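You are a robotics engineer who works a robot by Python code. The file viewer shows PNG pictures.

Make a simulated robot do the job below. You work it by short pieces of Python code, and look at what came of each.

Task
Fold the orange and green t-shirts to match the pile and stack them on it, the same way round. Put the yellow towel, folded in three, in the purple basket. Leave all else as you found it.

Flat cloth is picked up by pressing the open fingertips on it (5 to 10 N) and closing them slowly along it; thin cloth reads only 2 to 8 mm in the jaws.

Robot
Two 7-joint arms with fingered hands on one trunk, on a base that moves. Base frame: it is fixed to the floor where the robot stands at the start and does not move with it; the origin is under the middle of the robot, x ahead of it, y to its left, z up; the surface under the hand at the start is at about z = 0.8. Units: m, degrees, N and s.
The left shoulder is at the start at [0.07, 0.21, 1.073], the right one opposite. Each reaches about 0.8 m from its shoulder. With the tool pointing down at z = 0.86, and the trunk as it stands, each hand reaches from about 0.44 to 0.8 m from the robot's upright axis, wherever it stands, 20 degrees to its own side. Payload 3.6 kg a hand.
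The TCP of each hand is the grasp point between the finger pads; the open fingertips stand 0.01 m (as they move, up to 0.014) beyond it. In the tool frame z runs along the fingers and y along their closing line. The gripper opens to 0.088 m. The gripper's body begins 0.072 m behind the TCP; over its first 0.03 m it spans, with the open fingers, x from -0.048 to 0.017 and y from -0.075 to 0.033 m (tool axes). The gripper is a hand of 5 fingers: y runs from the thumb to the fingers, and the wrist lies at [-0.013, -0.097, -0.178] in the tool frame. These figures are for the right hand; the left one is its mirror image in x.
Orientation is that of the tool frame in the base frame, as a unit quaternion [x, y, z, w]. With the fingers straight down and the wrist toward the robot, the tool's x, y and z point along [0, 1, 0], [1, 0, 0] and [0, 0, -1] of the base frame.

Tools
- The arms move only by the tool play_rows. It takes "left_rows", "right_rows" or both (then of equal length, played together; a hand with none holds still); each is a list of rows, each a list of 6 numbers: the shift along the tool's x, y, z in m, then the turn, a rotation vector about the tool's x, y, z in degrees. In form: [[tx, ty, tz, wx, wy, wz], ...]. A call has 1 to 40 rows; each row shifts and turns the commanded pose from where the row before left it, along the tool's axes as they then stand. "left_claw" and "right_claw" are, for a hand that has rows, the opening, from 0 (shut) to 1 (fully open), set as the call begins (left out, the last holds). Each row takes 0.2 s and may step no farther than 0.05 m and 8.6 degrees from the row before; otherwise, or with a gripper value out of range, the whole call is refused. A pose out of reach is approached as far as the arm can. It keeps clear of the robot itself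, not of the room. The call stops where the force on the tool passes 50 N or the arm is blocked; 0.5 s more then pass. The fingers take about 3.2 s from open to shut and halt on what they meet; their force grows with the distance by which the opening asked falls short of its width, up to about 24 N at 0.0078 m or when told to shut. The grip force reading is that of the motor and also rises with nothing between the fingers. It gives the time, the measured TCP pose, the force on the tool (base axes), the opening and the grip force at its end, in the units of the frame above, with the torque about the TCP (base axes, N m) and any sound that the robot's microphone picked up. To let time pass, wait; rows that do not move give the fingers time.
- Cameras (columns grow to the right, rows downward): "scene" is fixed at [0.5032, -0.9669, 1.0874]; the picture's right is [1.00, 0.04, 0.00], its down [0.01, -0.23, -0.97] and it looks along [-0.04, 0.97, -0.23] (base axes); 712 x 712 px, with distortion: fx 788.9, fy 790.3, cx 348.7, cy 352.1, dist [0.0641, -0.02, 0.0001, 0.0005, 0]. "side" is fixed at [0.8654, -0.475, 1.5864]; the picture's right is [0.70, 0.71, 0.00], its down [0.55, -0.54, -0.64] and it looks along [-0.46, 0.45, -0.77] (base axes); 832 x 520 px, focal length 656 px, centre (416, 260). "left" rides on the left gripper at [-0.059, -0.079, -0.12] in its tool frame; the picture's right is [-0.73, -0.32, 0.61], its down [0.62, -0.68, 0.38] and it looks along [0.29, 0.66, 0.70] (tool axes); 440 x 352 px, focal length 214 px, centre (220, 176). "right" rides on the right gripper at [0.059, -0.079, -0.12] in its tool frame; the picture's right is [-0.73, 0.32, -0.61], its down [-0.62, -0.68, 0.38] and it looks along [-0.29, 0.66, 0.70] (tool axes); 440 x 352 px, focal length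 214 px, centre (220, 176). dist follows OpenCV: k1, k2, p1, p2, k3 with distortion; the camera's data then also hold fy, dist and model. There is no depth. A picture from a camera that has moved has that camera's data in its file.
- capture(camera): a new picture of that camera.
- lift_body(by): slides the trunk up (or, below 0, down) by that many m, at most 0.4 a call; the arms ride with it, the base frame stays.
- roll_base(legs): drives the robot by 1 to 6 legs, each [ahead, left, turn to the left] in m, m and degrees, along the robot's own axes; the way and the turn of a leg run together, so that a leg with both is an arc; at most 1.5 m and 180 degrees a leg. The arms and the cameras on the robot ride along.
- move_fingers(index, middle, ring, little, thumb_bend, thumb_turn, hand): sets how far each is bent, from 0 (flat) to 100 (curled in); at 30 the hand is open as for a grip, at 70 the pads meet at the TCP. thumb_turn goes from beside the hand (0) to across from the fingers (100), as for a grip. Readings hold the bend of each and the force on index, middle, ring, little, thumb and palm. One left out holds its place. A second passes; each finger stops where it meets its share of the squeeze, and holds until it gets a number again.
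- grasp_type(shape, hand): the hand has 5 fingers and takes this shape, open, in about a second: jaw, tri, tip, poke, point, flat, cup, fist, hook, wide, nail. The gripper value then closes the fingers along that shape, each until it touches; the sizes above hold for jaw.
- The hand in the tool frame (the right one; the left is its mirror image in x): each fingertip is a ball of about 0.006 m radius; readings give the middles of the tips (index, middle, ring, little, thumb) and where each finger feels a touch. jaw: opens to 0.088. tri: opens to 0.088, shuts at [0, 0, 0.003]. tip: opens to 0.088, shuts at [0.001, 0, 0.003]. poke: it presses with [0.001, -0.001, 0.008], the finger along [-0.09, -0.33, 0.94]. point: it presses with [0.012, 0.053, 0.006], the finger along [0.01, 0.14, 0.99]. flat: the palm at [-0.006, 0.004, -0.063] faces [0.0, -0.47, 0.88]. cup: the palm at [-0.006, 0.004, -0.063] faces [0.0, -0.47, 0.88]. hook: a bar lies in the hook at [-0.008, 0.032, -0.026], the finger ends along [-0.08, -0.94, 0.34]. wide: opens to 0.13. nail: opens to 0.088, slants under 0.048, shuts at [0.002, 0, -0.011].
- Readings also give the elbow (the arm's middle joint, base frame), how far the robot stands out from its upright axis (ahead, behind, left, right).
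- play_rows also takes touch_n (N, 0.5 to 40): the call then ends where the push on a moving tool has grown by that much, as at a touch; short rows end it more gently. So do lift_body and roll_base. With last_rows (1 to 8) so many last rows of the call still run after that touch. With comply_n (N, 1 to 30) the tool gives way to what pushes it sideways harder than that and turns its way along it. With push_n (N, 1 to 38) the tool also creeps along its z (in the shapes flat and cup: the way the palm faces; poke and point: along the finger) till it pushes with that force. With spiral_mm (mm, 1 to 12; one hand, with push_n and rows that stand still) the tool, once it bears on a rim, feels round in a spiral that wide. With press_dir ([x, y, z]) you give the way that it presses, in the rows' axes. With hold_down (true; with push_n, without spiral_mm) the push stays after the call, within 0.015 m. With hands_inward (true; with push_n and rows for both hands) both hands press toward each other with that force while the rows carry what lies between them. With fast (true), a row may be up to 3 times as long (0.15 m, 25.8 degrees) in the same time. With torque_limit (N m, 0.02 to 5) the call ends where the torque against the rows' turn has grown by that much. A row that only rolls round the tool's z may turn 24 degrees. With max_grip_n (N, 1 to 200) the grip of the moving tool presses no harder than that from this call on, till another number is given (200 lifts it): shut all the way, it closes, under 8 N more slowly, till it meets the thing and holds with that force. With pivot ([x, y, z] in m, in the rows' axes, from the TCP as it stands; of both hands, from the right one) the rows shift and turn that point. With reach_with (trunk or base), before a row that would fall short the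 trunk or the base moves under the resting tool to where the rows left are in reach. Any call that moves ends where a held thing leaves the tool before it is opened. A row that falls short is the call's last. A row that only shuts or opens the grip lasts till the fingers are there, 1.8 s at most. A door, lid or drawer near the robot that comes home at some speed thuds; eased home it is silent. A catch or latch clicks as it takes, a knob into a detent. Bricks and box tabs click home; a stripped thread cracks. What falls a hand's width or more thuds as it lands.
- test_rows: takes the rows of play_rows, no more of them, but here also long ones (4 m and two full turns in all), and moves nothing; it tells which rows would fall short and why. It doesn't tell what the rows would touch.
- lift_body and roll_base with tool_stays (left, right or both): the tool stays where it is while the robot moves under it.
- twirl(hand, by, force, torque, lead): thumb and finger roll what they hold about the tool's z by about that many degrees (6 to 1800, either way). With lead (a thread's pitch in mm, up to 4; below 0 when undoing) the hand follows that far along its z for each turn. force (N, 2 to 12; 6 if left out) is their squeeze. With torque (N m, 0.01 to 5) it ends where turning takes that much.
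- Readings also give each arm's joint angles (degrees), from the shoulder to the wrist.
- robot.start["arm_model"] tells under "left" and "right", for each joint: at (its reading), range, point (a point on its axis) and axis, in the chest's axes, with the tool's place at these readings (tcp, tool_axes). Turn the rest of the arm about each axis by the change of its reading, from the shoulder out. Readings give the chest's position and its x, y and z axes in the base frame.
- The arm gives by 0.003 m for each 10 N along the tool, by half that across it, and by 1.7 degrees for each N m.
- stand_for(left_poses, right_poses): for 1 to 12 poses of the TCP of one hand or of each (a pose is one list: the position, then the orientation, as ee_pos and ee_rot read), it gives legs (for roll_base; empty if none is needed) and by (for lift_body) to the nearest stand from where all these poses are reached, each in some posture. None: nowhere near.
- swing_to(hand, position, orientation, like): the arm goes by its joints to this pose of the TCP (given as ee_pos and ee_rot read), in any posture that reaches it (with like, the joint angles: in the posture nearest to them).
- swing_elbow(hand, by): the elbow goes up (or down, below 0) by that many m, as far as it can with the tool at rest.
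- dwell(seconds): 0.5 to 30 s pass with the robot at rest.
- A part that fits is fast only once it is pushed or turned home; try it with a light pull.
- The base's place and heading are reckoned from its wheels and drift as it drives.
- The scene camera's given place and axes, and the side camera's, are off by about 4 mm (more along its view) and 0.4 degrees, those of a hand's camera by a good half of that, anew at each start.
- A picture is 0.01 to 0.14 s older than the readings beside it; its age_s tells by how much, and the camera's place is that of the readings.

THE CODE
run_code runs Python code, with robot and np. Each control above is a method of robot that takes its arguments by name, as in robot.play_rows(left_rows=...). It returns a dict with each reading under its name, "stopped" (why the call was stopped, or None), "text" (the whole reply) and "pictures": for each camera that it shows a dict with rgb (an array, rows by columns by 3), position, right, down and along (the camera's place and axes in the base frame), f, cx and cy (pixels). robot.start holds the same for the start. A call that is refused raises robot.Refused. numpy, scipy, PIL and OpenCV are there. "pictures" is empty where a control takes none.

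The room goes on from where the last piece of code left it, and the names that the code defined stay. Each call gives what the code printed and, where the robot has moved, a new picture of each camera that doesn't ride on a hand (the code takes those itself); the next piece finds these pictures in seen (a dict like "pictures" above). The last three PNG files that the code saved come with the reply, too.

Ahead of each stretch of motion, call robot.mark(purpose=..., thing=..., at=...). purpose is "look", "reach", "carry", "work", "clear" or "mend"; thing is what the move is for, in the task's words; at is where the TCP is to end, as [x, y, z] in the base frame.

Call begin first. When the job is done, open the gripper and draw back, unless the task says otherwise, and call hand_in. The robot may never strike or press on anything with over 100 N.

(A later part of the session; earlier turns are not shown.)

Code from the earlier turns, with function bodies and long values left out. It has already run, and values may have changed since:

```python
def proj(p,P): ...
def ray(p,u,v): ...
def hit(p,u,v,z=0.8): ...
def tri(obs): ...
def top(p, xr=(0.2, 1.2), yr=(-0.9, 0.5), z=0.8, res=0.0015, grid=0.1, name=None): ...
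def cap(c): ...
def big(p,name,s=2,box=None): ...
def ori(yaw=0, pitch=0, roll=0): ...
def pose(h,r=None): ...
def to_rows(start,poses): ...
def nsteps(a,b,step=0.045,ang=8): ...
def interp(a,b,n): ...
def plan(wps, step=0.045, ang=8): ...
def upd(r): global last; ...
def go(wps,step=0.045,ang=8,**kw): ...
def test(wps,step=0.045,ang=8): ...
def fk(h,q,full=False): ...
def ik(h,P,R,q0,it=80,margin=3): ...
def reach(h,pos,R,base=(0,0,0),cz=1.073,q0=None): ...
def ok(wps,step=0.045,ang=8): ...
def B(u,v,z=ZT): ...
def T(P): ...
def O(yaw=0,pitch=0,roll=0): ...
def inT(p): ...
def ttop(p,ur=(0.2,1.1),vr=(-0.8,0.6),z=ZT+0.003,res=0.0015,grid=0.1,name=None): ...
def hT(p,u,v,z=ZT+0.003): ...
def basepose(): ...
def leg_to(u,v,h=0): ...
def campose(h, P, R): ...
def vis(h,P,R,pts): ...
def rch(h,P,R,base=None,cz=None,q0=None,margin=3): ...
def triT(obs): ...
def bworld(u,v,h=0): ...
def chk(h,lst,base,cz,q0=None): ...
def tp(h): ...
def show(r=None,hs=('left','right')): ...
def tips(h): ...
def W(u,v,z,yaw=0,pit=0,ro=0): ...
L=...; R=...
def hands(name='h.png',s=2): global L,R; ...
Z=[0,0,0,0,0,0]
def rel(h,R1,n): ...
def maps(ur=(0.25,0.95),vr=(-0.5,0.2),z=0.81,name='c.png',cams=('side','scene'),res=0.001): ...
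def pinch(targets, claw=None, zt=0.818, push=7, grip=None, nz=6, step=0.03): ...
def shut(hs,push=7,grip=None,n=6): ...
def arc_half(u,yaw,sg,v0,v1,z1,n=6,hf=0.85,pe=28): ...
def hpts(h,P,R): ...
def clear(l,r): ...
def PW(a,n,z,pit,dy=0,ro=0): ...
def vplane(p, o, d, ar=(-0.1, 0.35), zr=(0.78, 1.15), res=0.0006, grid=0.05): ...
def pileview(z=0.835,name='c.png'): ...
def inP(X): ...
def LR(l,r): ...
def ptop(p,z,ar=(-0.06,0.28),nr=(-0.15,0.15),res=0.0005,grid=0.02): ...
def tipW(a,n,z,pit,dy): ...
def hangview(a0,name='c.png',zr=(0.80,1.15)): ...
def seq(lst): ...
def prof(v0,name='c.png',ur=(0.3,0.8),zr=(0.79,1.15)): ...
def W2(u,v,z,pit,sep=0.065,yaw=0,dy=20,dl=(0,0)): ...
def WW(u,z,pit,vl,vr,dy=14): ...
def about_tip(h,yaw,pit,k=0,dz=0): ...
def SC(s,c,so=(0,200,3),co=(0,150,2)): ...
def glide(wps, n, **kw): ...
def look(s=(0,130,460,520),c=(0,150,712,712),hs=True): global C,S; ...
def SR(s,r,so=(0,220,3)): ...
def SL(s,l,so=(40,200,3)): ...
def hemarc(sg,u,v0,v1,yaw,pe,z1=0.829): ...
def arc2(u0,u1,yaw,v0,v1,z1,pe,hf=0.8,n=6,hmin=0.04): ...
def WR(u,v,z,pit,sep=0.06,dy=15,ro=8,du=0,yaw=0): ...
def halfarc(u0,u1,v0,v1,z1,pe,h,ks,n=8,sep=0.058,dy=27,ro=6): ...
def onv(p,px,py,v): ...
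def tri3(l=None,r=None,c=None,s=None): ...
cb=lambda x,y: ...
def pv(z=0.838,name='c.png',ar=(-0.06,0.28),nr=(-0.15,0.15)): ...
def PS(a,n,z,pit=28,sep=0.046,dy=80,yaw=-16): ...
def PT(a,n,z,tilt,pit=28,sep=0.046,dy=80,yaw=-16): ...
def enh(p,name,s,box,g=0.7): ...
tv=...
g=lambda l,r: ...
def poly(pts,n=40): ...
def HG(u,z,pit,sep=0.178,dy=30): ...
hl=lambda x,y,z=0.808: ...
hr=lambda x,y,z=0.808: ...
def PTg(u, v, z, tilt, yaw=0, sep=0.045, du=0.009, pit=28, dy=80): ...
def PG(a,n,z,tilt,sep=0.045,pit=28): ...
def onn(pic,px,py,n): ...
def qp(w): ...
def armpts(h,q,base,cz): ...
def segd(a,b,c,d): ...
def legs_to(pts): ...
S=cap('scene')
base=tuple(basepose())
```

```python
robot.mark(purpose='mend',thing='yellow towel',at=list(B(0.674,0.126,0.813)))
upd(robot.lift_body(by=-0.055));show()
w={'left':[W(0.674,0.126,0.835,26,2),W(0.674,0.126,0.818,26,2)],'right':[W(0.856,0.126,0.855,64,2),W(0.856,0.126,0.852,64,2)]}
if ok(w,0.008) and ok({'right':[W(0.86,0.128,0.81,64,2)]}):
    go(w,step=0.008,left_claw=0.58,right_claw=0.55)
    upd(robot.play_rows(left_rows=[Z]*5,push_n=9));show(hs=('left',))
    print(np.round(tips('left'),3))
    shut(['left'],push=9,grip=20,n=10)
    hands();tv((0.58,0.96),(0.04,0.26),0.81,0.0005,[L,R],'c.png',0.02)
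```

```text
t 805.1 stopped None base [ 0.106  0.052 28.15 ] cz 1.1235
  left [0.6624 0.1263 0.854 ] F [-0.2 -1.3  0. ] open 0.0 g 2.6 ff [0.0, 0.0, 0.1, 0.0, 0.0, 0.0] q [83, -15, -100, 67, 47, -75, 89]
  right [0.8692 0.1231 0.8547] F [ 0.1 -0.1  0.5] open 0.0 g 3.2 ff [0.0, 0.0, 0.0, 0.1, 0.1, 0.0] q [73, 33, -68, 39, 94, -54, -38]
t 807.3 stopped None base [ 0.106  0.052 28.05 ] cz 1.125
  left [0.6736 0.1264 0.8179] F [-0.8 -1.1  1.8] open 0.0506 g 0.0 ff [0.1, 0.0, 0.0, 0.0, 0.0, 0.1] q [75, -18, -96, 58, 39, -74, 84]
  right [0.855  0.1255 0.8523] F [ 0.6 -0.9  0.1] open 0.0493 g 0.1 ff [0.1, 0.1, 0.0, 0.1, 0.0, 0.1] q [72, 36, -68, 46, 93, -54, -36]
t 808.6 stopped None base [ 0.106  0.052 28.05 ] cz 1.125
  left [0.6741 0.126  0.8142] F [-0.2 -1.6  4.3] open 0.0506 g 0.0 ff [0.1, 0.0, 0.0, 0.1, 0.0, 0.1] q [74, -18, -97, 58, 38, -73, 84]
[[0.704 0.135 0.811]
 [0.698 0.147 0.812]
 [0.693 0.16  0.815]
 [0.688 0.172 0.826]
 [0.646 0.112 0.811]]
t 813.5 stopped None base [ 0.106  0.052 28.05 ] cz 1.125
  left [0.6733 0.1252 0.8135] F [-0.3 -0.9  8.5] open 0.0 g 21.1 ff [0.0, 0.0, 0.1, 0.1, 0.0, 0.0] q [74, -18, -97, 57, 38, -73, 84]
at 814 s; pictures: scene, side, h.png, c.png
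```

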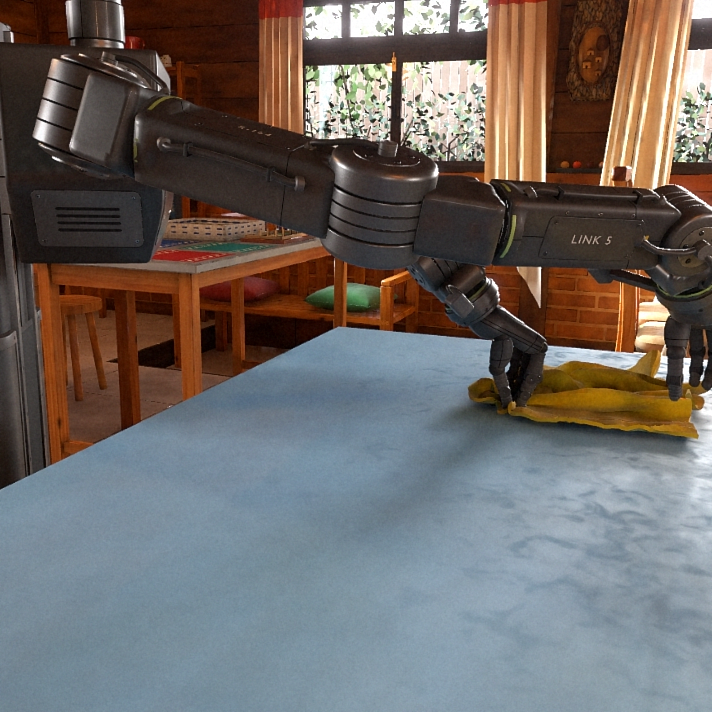

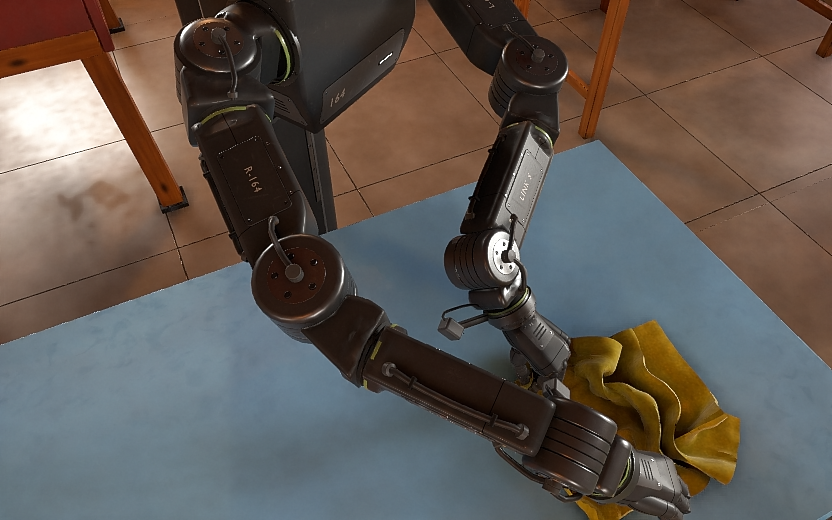

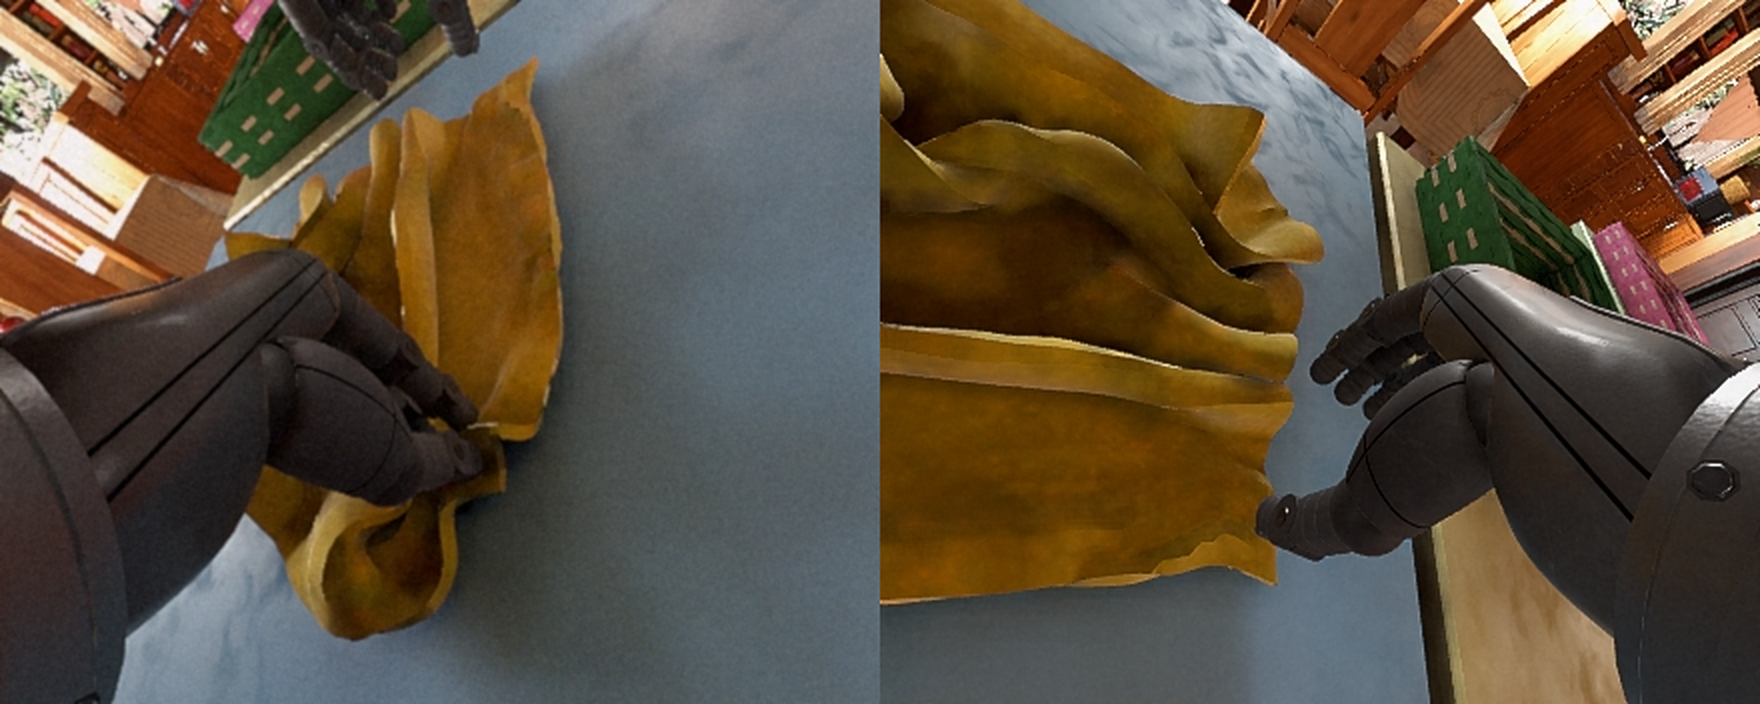

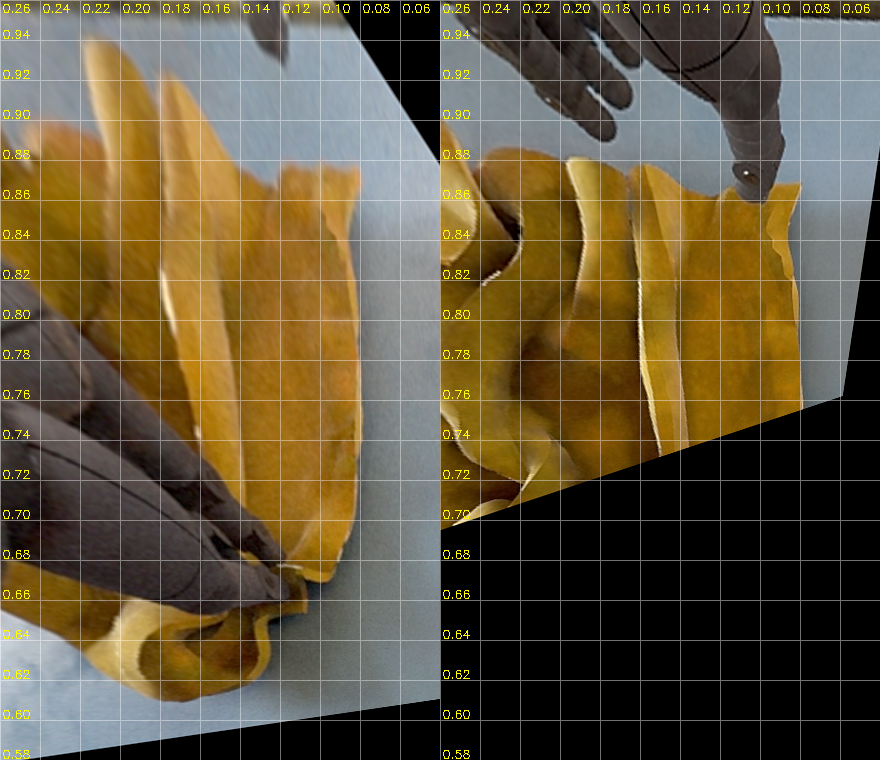

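```python
enh(L,'a.png',7,(135,180,285,330),0.6);enh(R,'b.png',7,(80,180,230,310),0.6)
print(LR((537,58),(1277,585)))
```

```text
(array([0.868 , 0.0788, 0.8121]), array([0.0002, 0.0002]))
at 814 s; pictures: a.png, b.png
```

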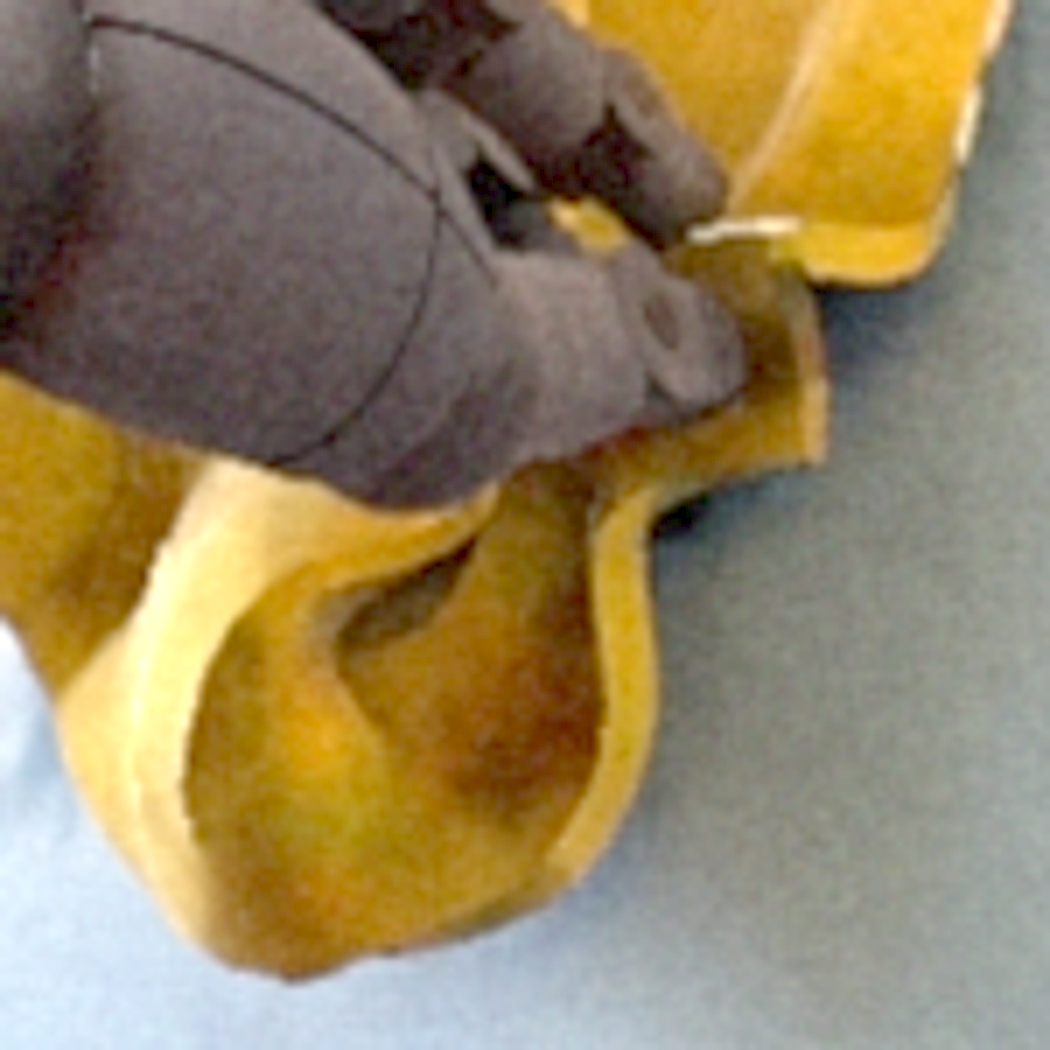

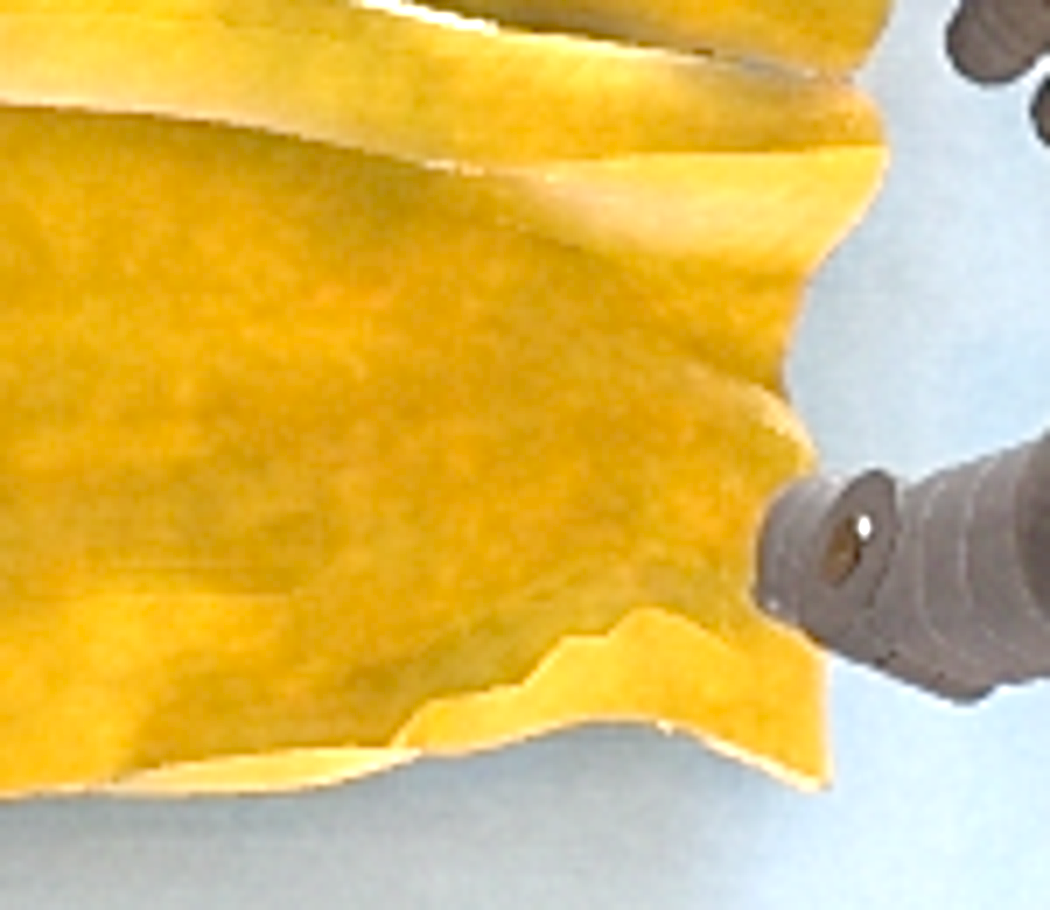

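```python
robot.mark(purpose='mend',thing='yellow towel',at=list(B(0.838,0.115,0.813)))
w={'right':[W(0.838,0.115,0.832,66,2),W(0.838,0.115,0.817,66,2)]}
if ok(w,0.012):
    go(w,step=0.012,right_claw=0.52)
    upd(robot.play_rows(right_rows=[Z]*6,push_n=9));show(hs=('right',))
    print(np.round(tips('right'),3))
    shut(['right'],push=9,grip=20,n=9)
    hands('a.png')
    robot.mark(purpose='work',thing='yellow towel',at=list(B(0.66,0.0,1.36)))
    w={'left':[W(0.676,0.124,0.83,26,2),W(0.678,0.124,0.86,24,2)],'right':[W(0.836,0.115,0.83,66,2),W(0.836,0.112,0.86,62,2)]}
    go(w,step=0.008)
    hands()
```

```text
t 815.8 stopped None base [ 0.106  0.052 28.05 ] cz 1.125
  right [0.8388 0.1154 0.8163] F [ 0.2 -0.9  1. ] open 0.0453 g 0.0 ff [0.0, 0.1, 0.0, 0.0, 0.1, 0.2] q [66, 38, -67, 49, 94, -51, -38]
t 817.3 stopped None base [ 0.106  0.052 28.05 ] cz 1.1251
  right [0.8385 0.1157 0.8141] F [-0.1 -1.   7.8] open 0.0453 g 0.0 ff [0.0, 0.1, 0.0, 0.1, 0.0, 0.1] q [66, 38, -66, 49, 94, -51, -39]
[[0.846 0.144 0.812]
 [0.859 0.139 0.812]
 [0.872 0.132 0.815]
 [0.884 0.128 0.827]
 [0.827 0.088 0.811]]
t 821.9 stopped None base [ 0.106  0.052 28.05 ] cz 1.125
  right [0.8389 0.1165 0.8141] F [-0.2 -0.1  8.6] open 0.002 g 19.9 ff [0.0, 0.1, 0.0, 0.0, 0.0, 0.0] q [66, 37, -66, 48, 94, -51, -40]
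t 823.9 stopped None base [ 0.106  0.052 28.05 ] cz 1.125
  left [0.6788 0.1251 0.8565] F [ 0.1 -0.2 -1.2] open 0.0 g 20.0 ff [0.1, 0.1, 0.0, 0.0, 0.1, 0.0] q [78, -17, -93, 61, 40, -76, 81]
  right [0.8361 0.1112 0.855 ] F [ 0.  -0.4  0. ] open 0.0 g 20.4 ff [0.1, 0.0, 0.1, 0.0, 0.1, 0.0] q [69, 43, -68, 59, 89, -53, -26]
at 824 s; pictures: scene, side, a.png, h.png
```

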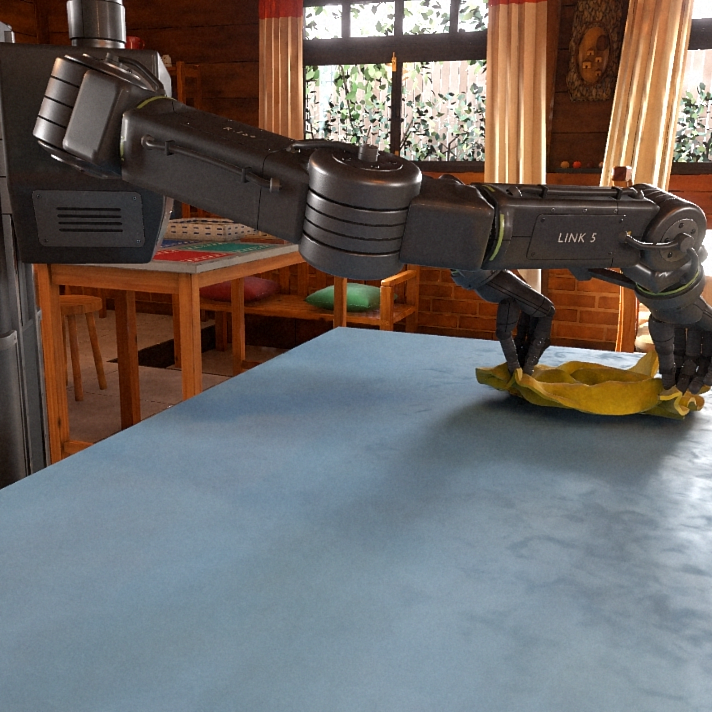

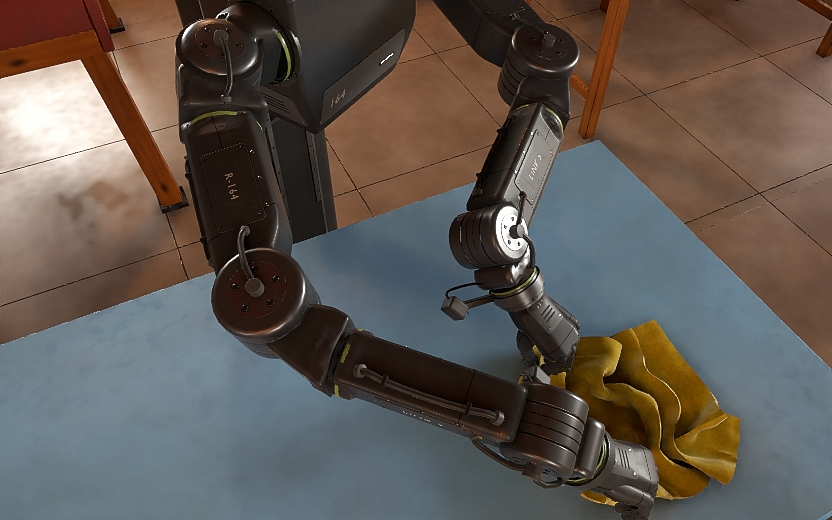

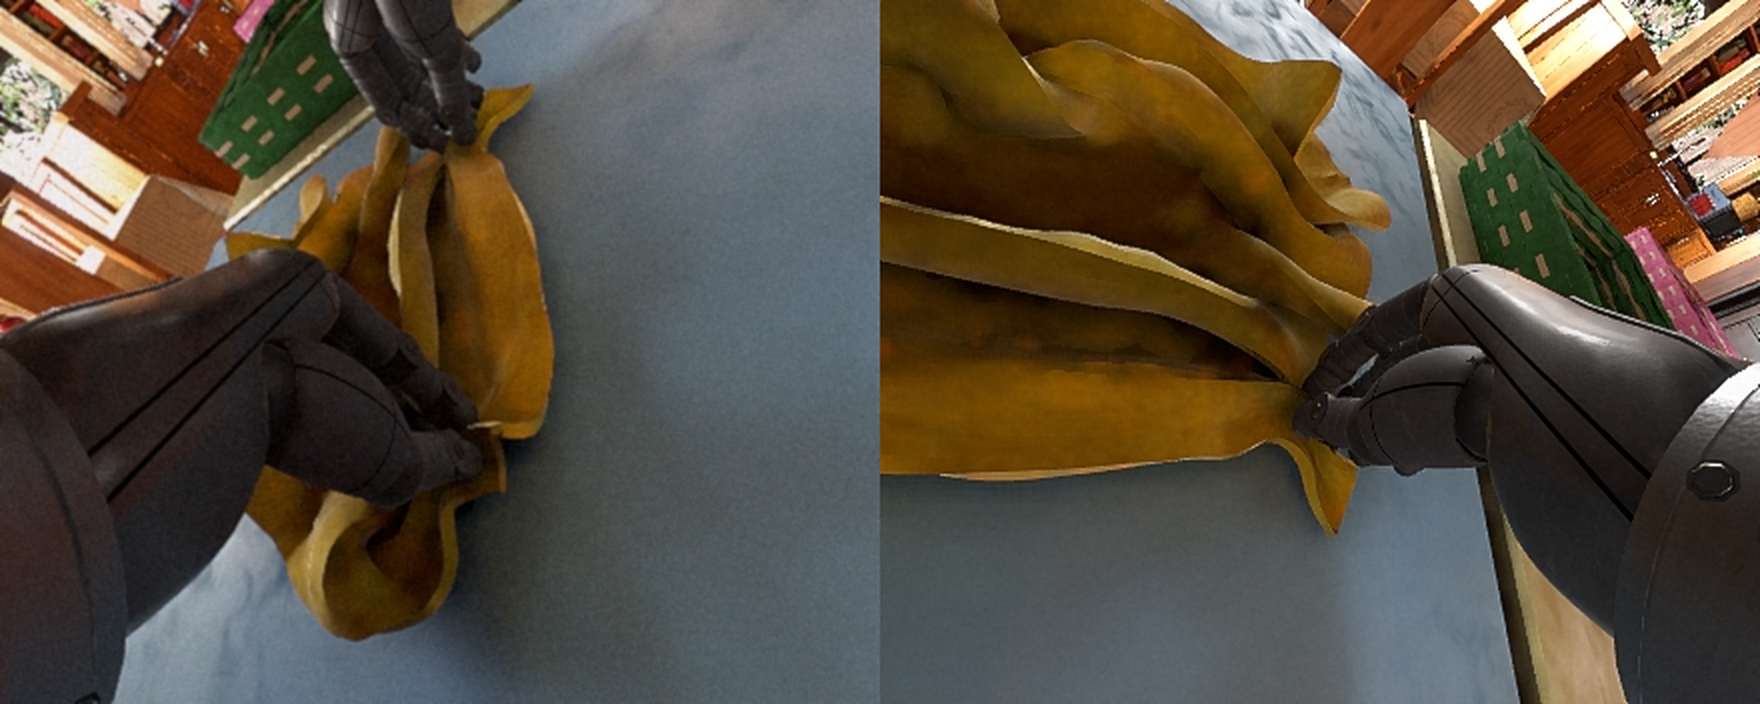

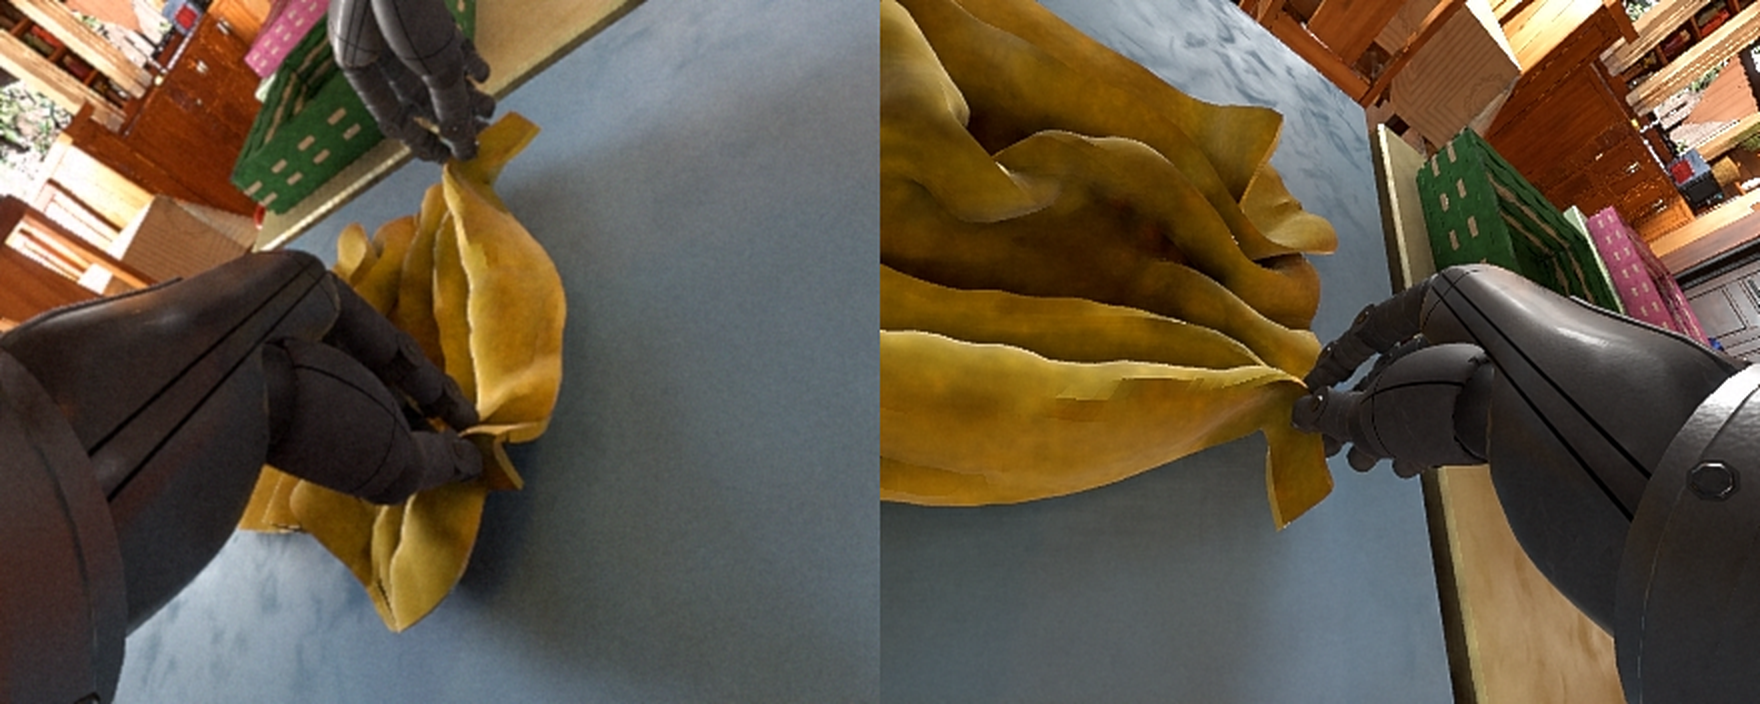

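```python
upd(robot.lift_body(by=0.275));show()
hands()
```

```text
t 827.9 stopped None base [ 0.106  0.052 28.15 ] cz 1.3992
  left [0.6791 0.1251 1.1303] F [ 0.5 -0.5 -0.5] open 0.0 g 20.4 ff [0.0, 0.0, 0.0, 0.0, 0.0, 0.0] q [78, -16, -93, 62, 41, -76, 82]
  right [0.8376 0.1116 1.1289] F [ 0.4 -0.2 -0.3] open 0.0 g 19.8 ff [0.0, 0.0, 0.0, 0.1, 0.0, 0.0] q [69, 43, -68, 59, 89, -52, -26]
at 829 s; pictures: scene, side, h.png
```

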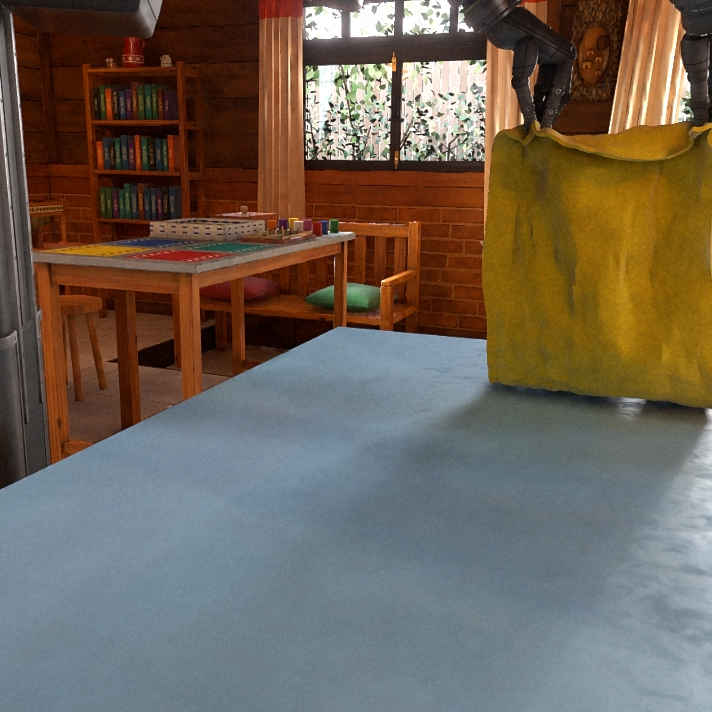

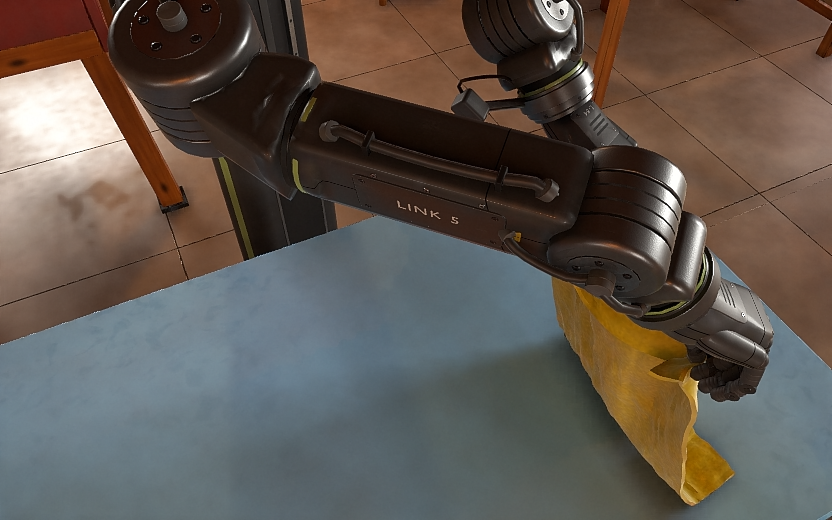

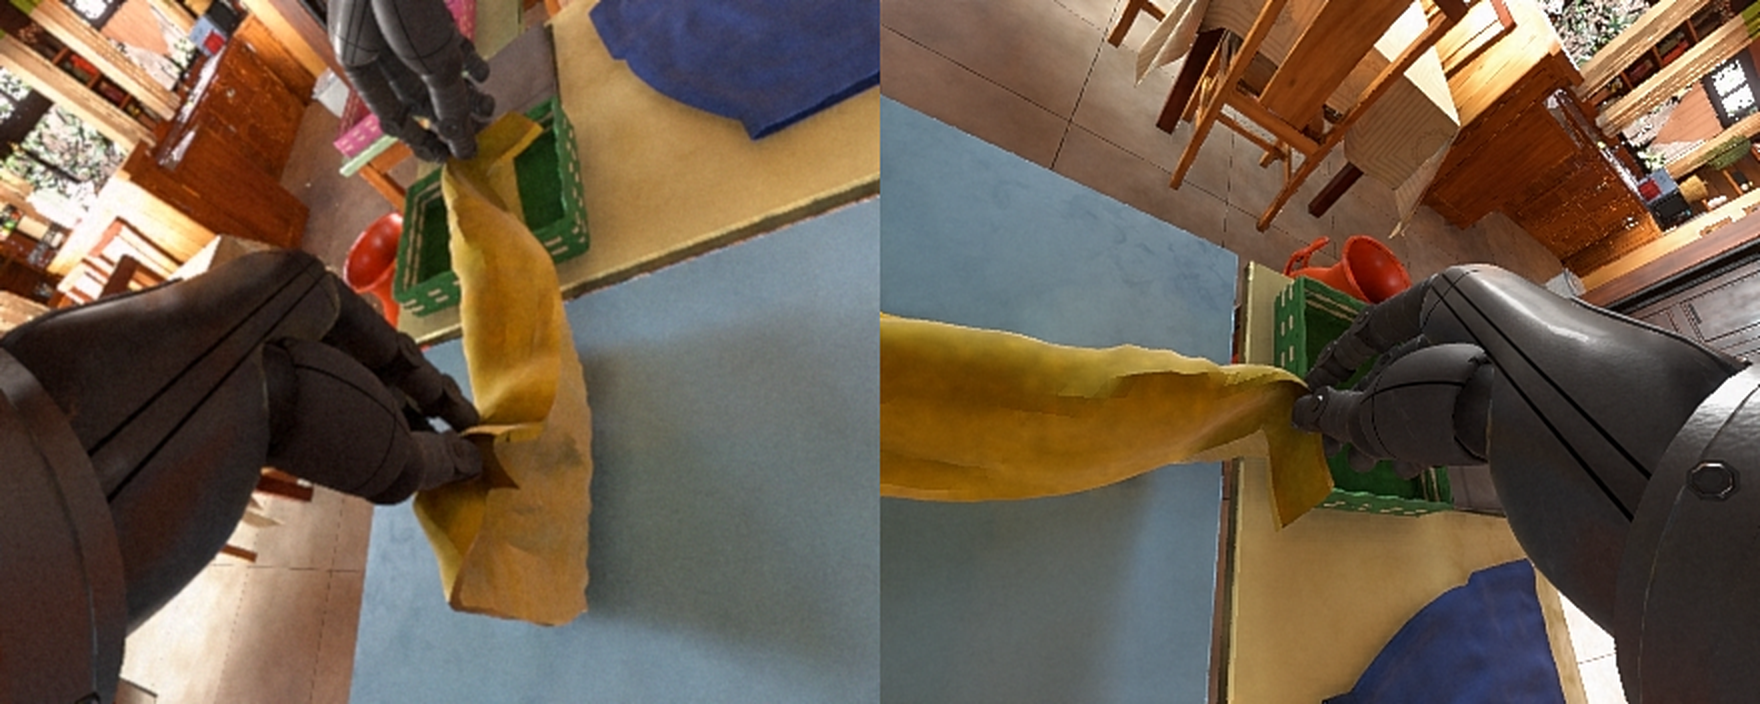

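```python
def TW(u,v,z,ang=0,pit=2,sep=0.079,yl=-50,yr=-5):
    # towel held by both hands; ang = heading of the normal of the hands' line
    c,s=np.cos(np.radians(ang)),np.sin(np.radians(ang))
    return {'left':W(u-s*sep,v+c*sep,z,ang+yl,pit),'right':W(u+s*sep,v-c*sep,z,ang+yr,pit)}
b0=(0.0,0.08,0)
for cz in (1.22,1.28,1.34,1.40):
  for pit in (5,25,45):
    path=[(0.43,1.245),(0.43,1.21),(0.5,1.14),(0.58,1.06),(0.66,0.98),(0.73,0.92),(0.69,0.87),(0.62,0.825)]
    print(cz,pit,chk('left',[(u,0.159,z,-45,pit) for u,z in path],b0,cz)[0],chk('right',[(u,0.001,z,5,pit) for u,z in path],b0,cz)[0])
b=basepose();hd=np.radians(b[2]);cen=b[:2]+0.44*np.array([np.cos(hd),np.sin(hd)]);print(cen)
m=(tp('left')+tp('right'))/2;print(m,np.degrees(np.arctan2(*(tp('left')-tp('right'))[1::-1]))-90)
p1=[TW(0.745,0.125,1.19,80,8,0.079,-58,-22),TW(0.71,0.15,1.24,68,14,0.079,-54,-14),TW(0.60,0.21,1.245,46,20,0.079,-50,-4),TW(cen[0],cen[1],1.245,b[2],25,0.079,-45,5)]
print(ok(seq(p1),0.025,6))
```

```text
1.22 5 #####... ########
1.22 25 ######## #.######
1.22 45 ..###### ...#####
1.28 5 #####.## ########
1.28 25 #####.## ..######
1.28 45 ..###..# ...#####
1.34 5 #####..# #####.#.
1.34 25 #.###... ...#####
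1.34 45 ..###... ..####.#
1.4 5 #####... #####...
1.4 25 #####... ...##...
1.4 45 .####... ..###...
[0.49370252 0.25942664]
[0.75835 0.11835 1.1296 ] 85.13166762531483
right hand would fall short: row 18 (row 18: joint 4, 6 at its end (1 is at the shoulder); short by 0.012 m and 1.0 degrees; the last pose is in reach with the trunk moved by -0.15 m; with reach_with the robot looks for a place from which the rows are in reach)
False
at 829 s; pictures: scene, side
```

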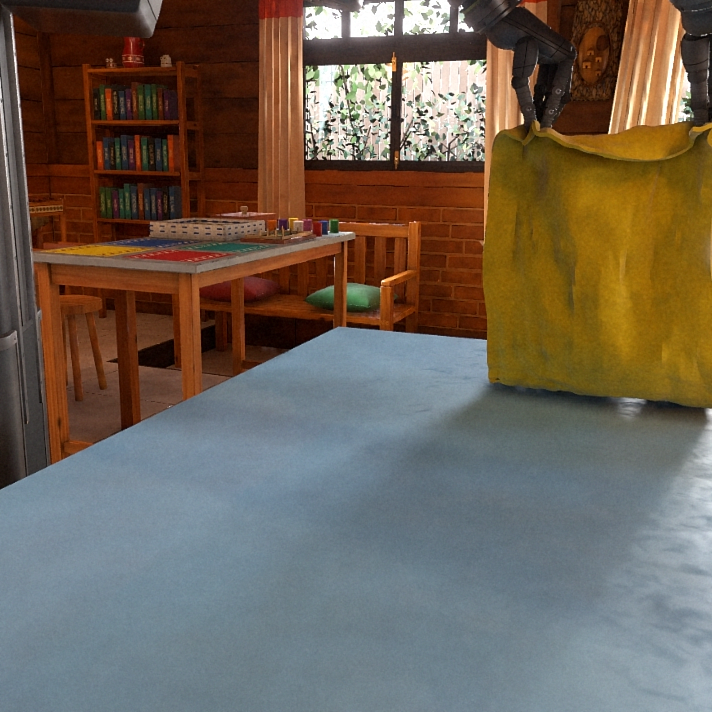

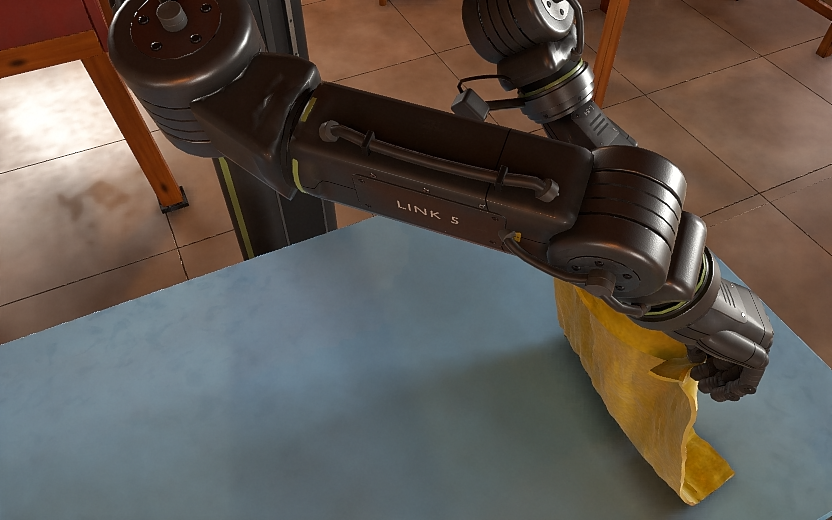

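```python
cen=b[:2]+0.46*np.array([np.cos(hd),np.sin(hd)])
p1=[TW(0.745,0.125,1.19,80,3,0.079,-58,-22),TW(0.715,0.15,1.24,68,4,0.079,-54,-14),TW(0.61,0.215,1.245,46,5,0.079,-50,-4),TW(cen[0],cen[1],1.245,b[2],5,0.079,-45,5)]
if ok(seq(p1),0.02,5):
    go(seq(p1),step=0.02,ang=5)
    hands()
```

```text
t 834.7 stopped None base [ 0.106  0.052 28.15 ] cz 1.3996
  left [0.4728 0.3398 1.2464] F [ 0.9 -0.5 -0.8] open 0.0 g 19.5 ff [0.0, 0.1, 0.1, 0.0, 0.0, 0.1] q [102, 53, -100, 127, 71, -50, 38]
  right [0.5466 0.1996 1.2466] F [ 0.9 -0.5 -0.5] open 0.0 g 20.4 ff [0.0, 0.0, 0.0, 0.0, 0.0, 0.0] q [103, 41, -100, 132, 54, -81, 91]
at 835 s; pictures: scene, side, h.png
```

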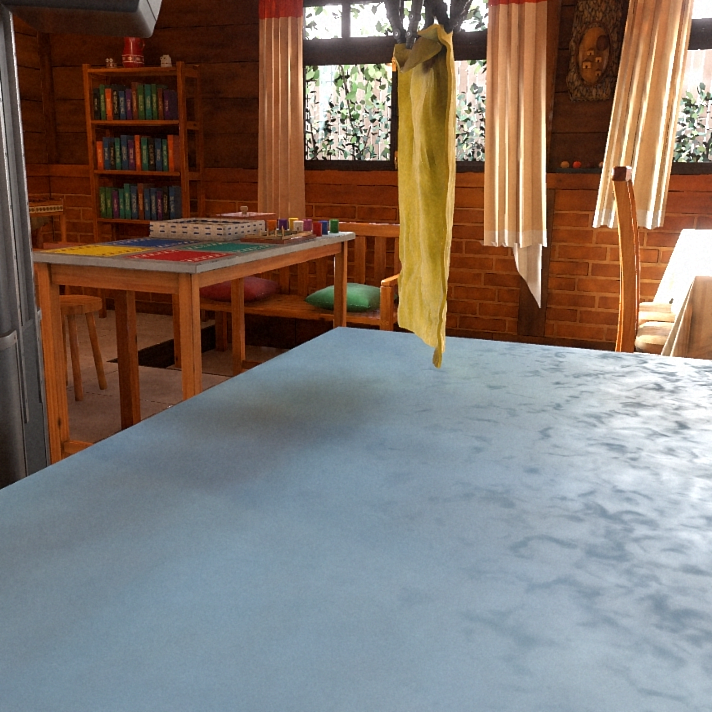

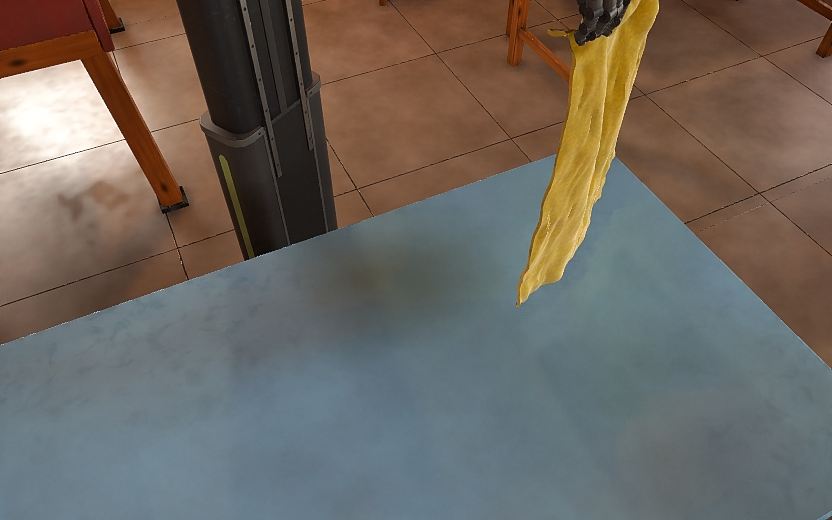

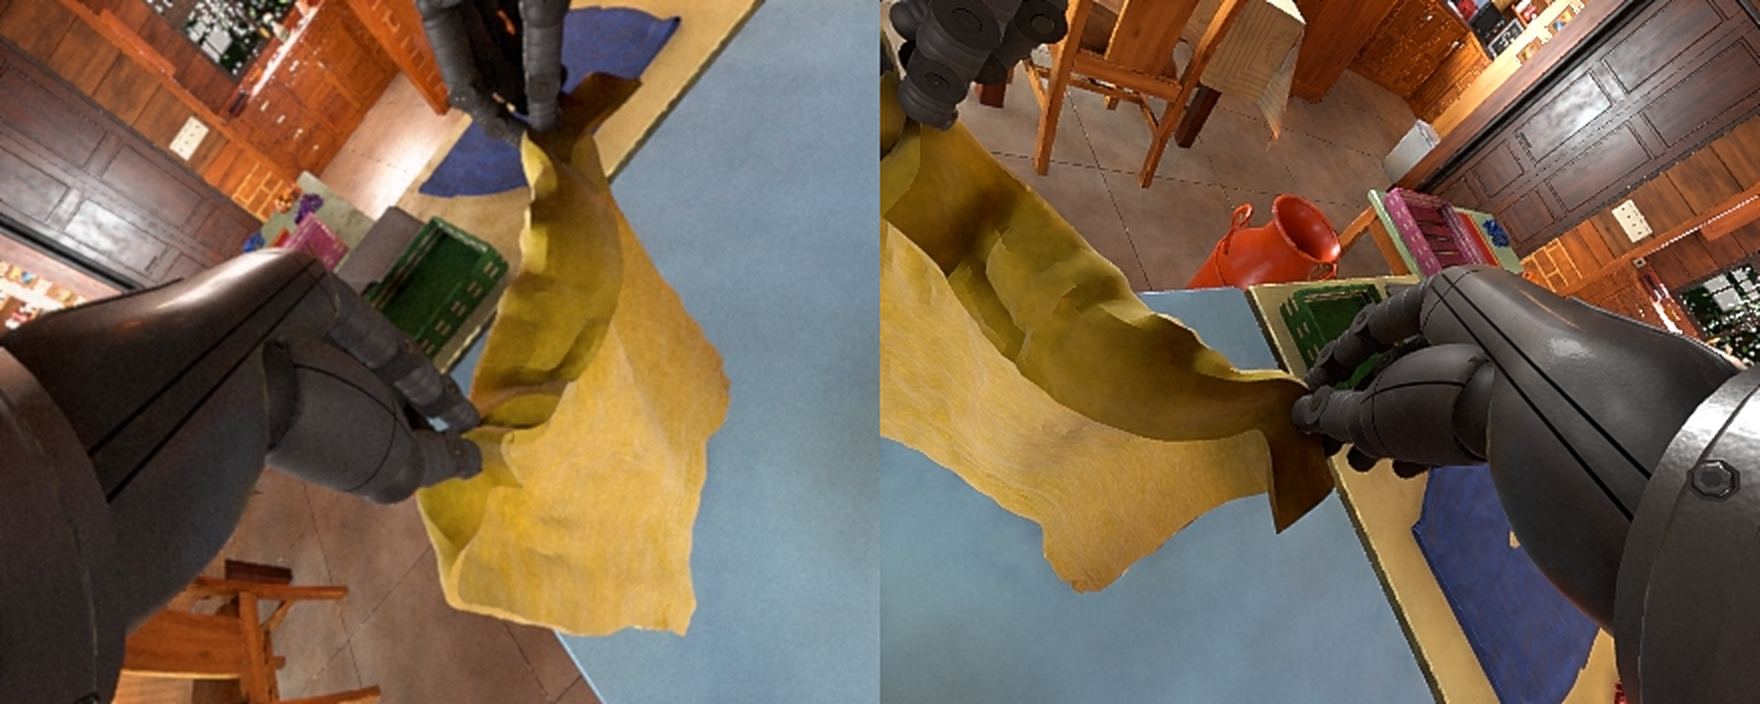

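```python
S=cap('scene');C=cap('side')
print('BR',triT([(S,438,367),(C,517,307)]))
print('BL',triT([(S,399,325),(L,685/2,635/2)]),onv(S,399,325,0.40))
print('D corner',LR((640,80),(1278,533)),'edge mid',LR((620,280),(1130,435)))
lg,um=legs_to([(0.0,0.08,0)]);print(lg,um)
upd(robot.roll_base(legs=lg));show()
hands()
```

```text
BR (array([0.5474, 0.1894, 0.8375]), array([0.0015, 0.0015]))
BL (array([0.4421, 0.3977, 0.8481]), array([0.0129, 0.0129])) [0.42817389 0.4        0.84402025]
D corner (array([0.5234, 0.1763, 1.2385]), array([0.0008, 0.0008])) edge mid (array([0.5227, 0.2347, 1.1664]), array([0.0012, 0.0012]))
[[-0.09669496484590732, 0.05356599947875752, -28.15]] 0.10574770319895059
t 839.3 stopped None base [-0.001  0.078 -0.55 ] cz 1.3996
  left [0.4581 0.157  1.2467] F [-0.2 -1.1 -0.8] open 0.0 g 20.2 ff [0.0, 0.0, 0.1, 0.0, 0.0, 0.0] q [102, 53, -100, 127, 71, -50, 38]
  right [ 4.5740e-01 -1.0000e-03  1.2471e+00] F [ 1.  -1.1  0.3] open 0.0 g 20.2 ff [0.1, 0.0, 0.0, 0.0, 0.1, 0.0] q [103, 41, -100, 132, 54, -81, 91]
at 840 s; pictures: scene, side, h.png
```

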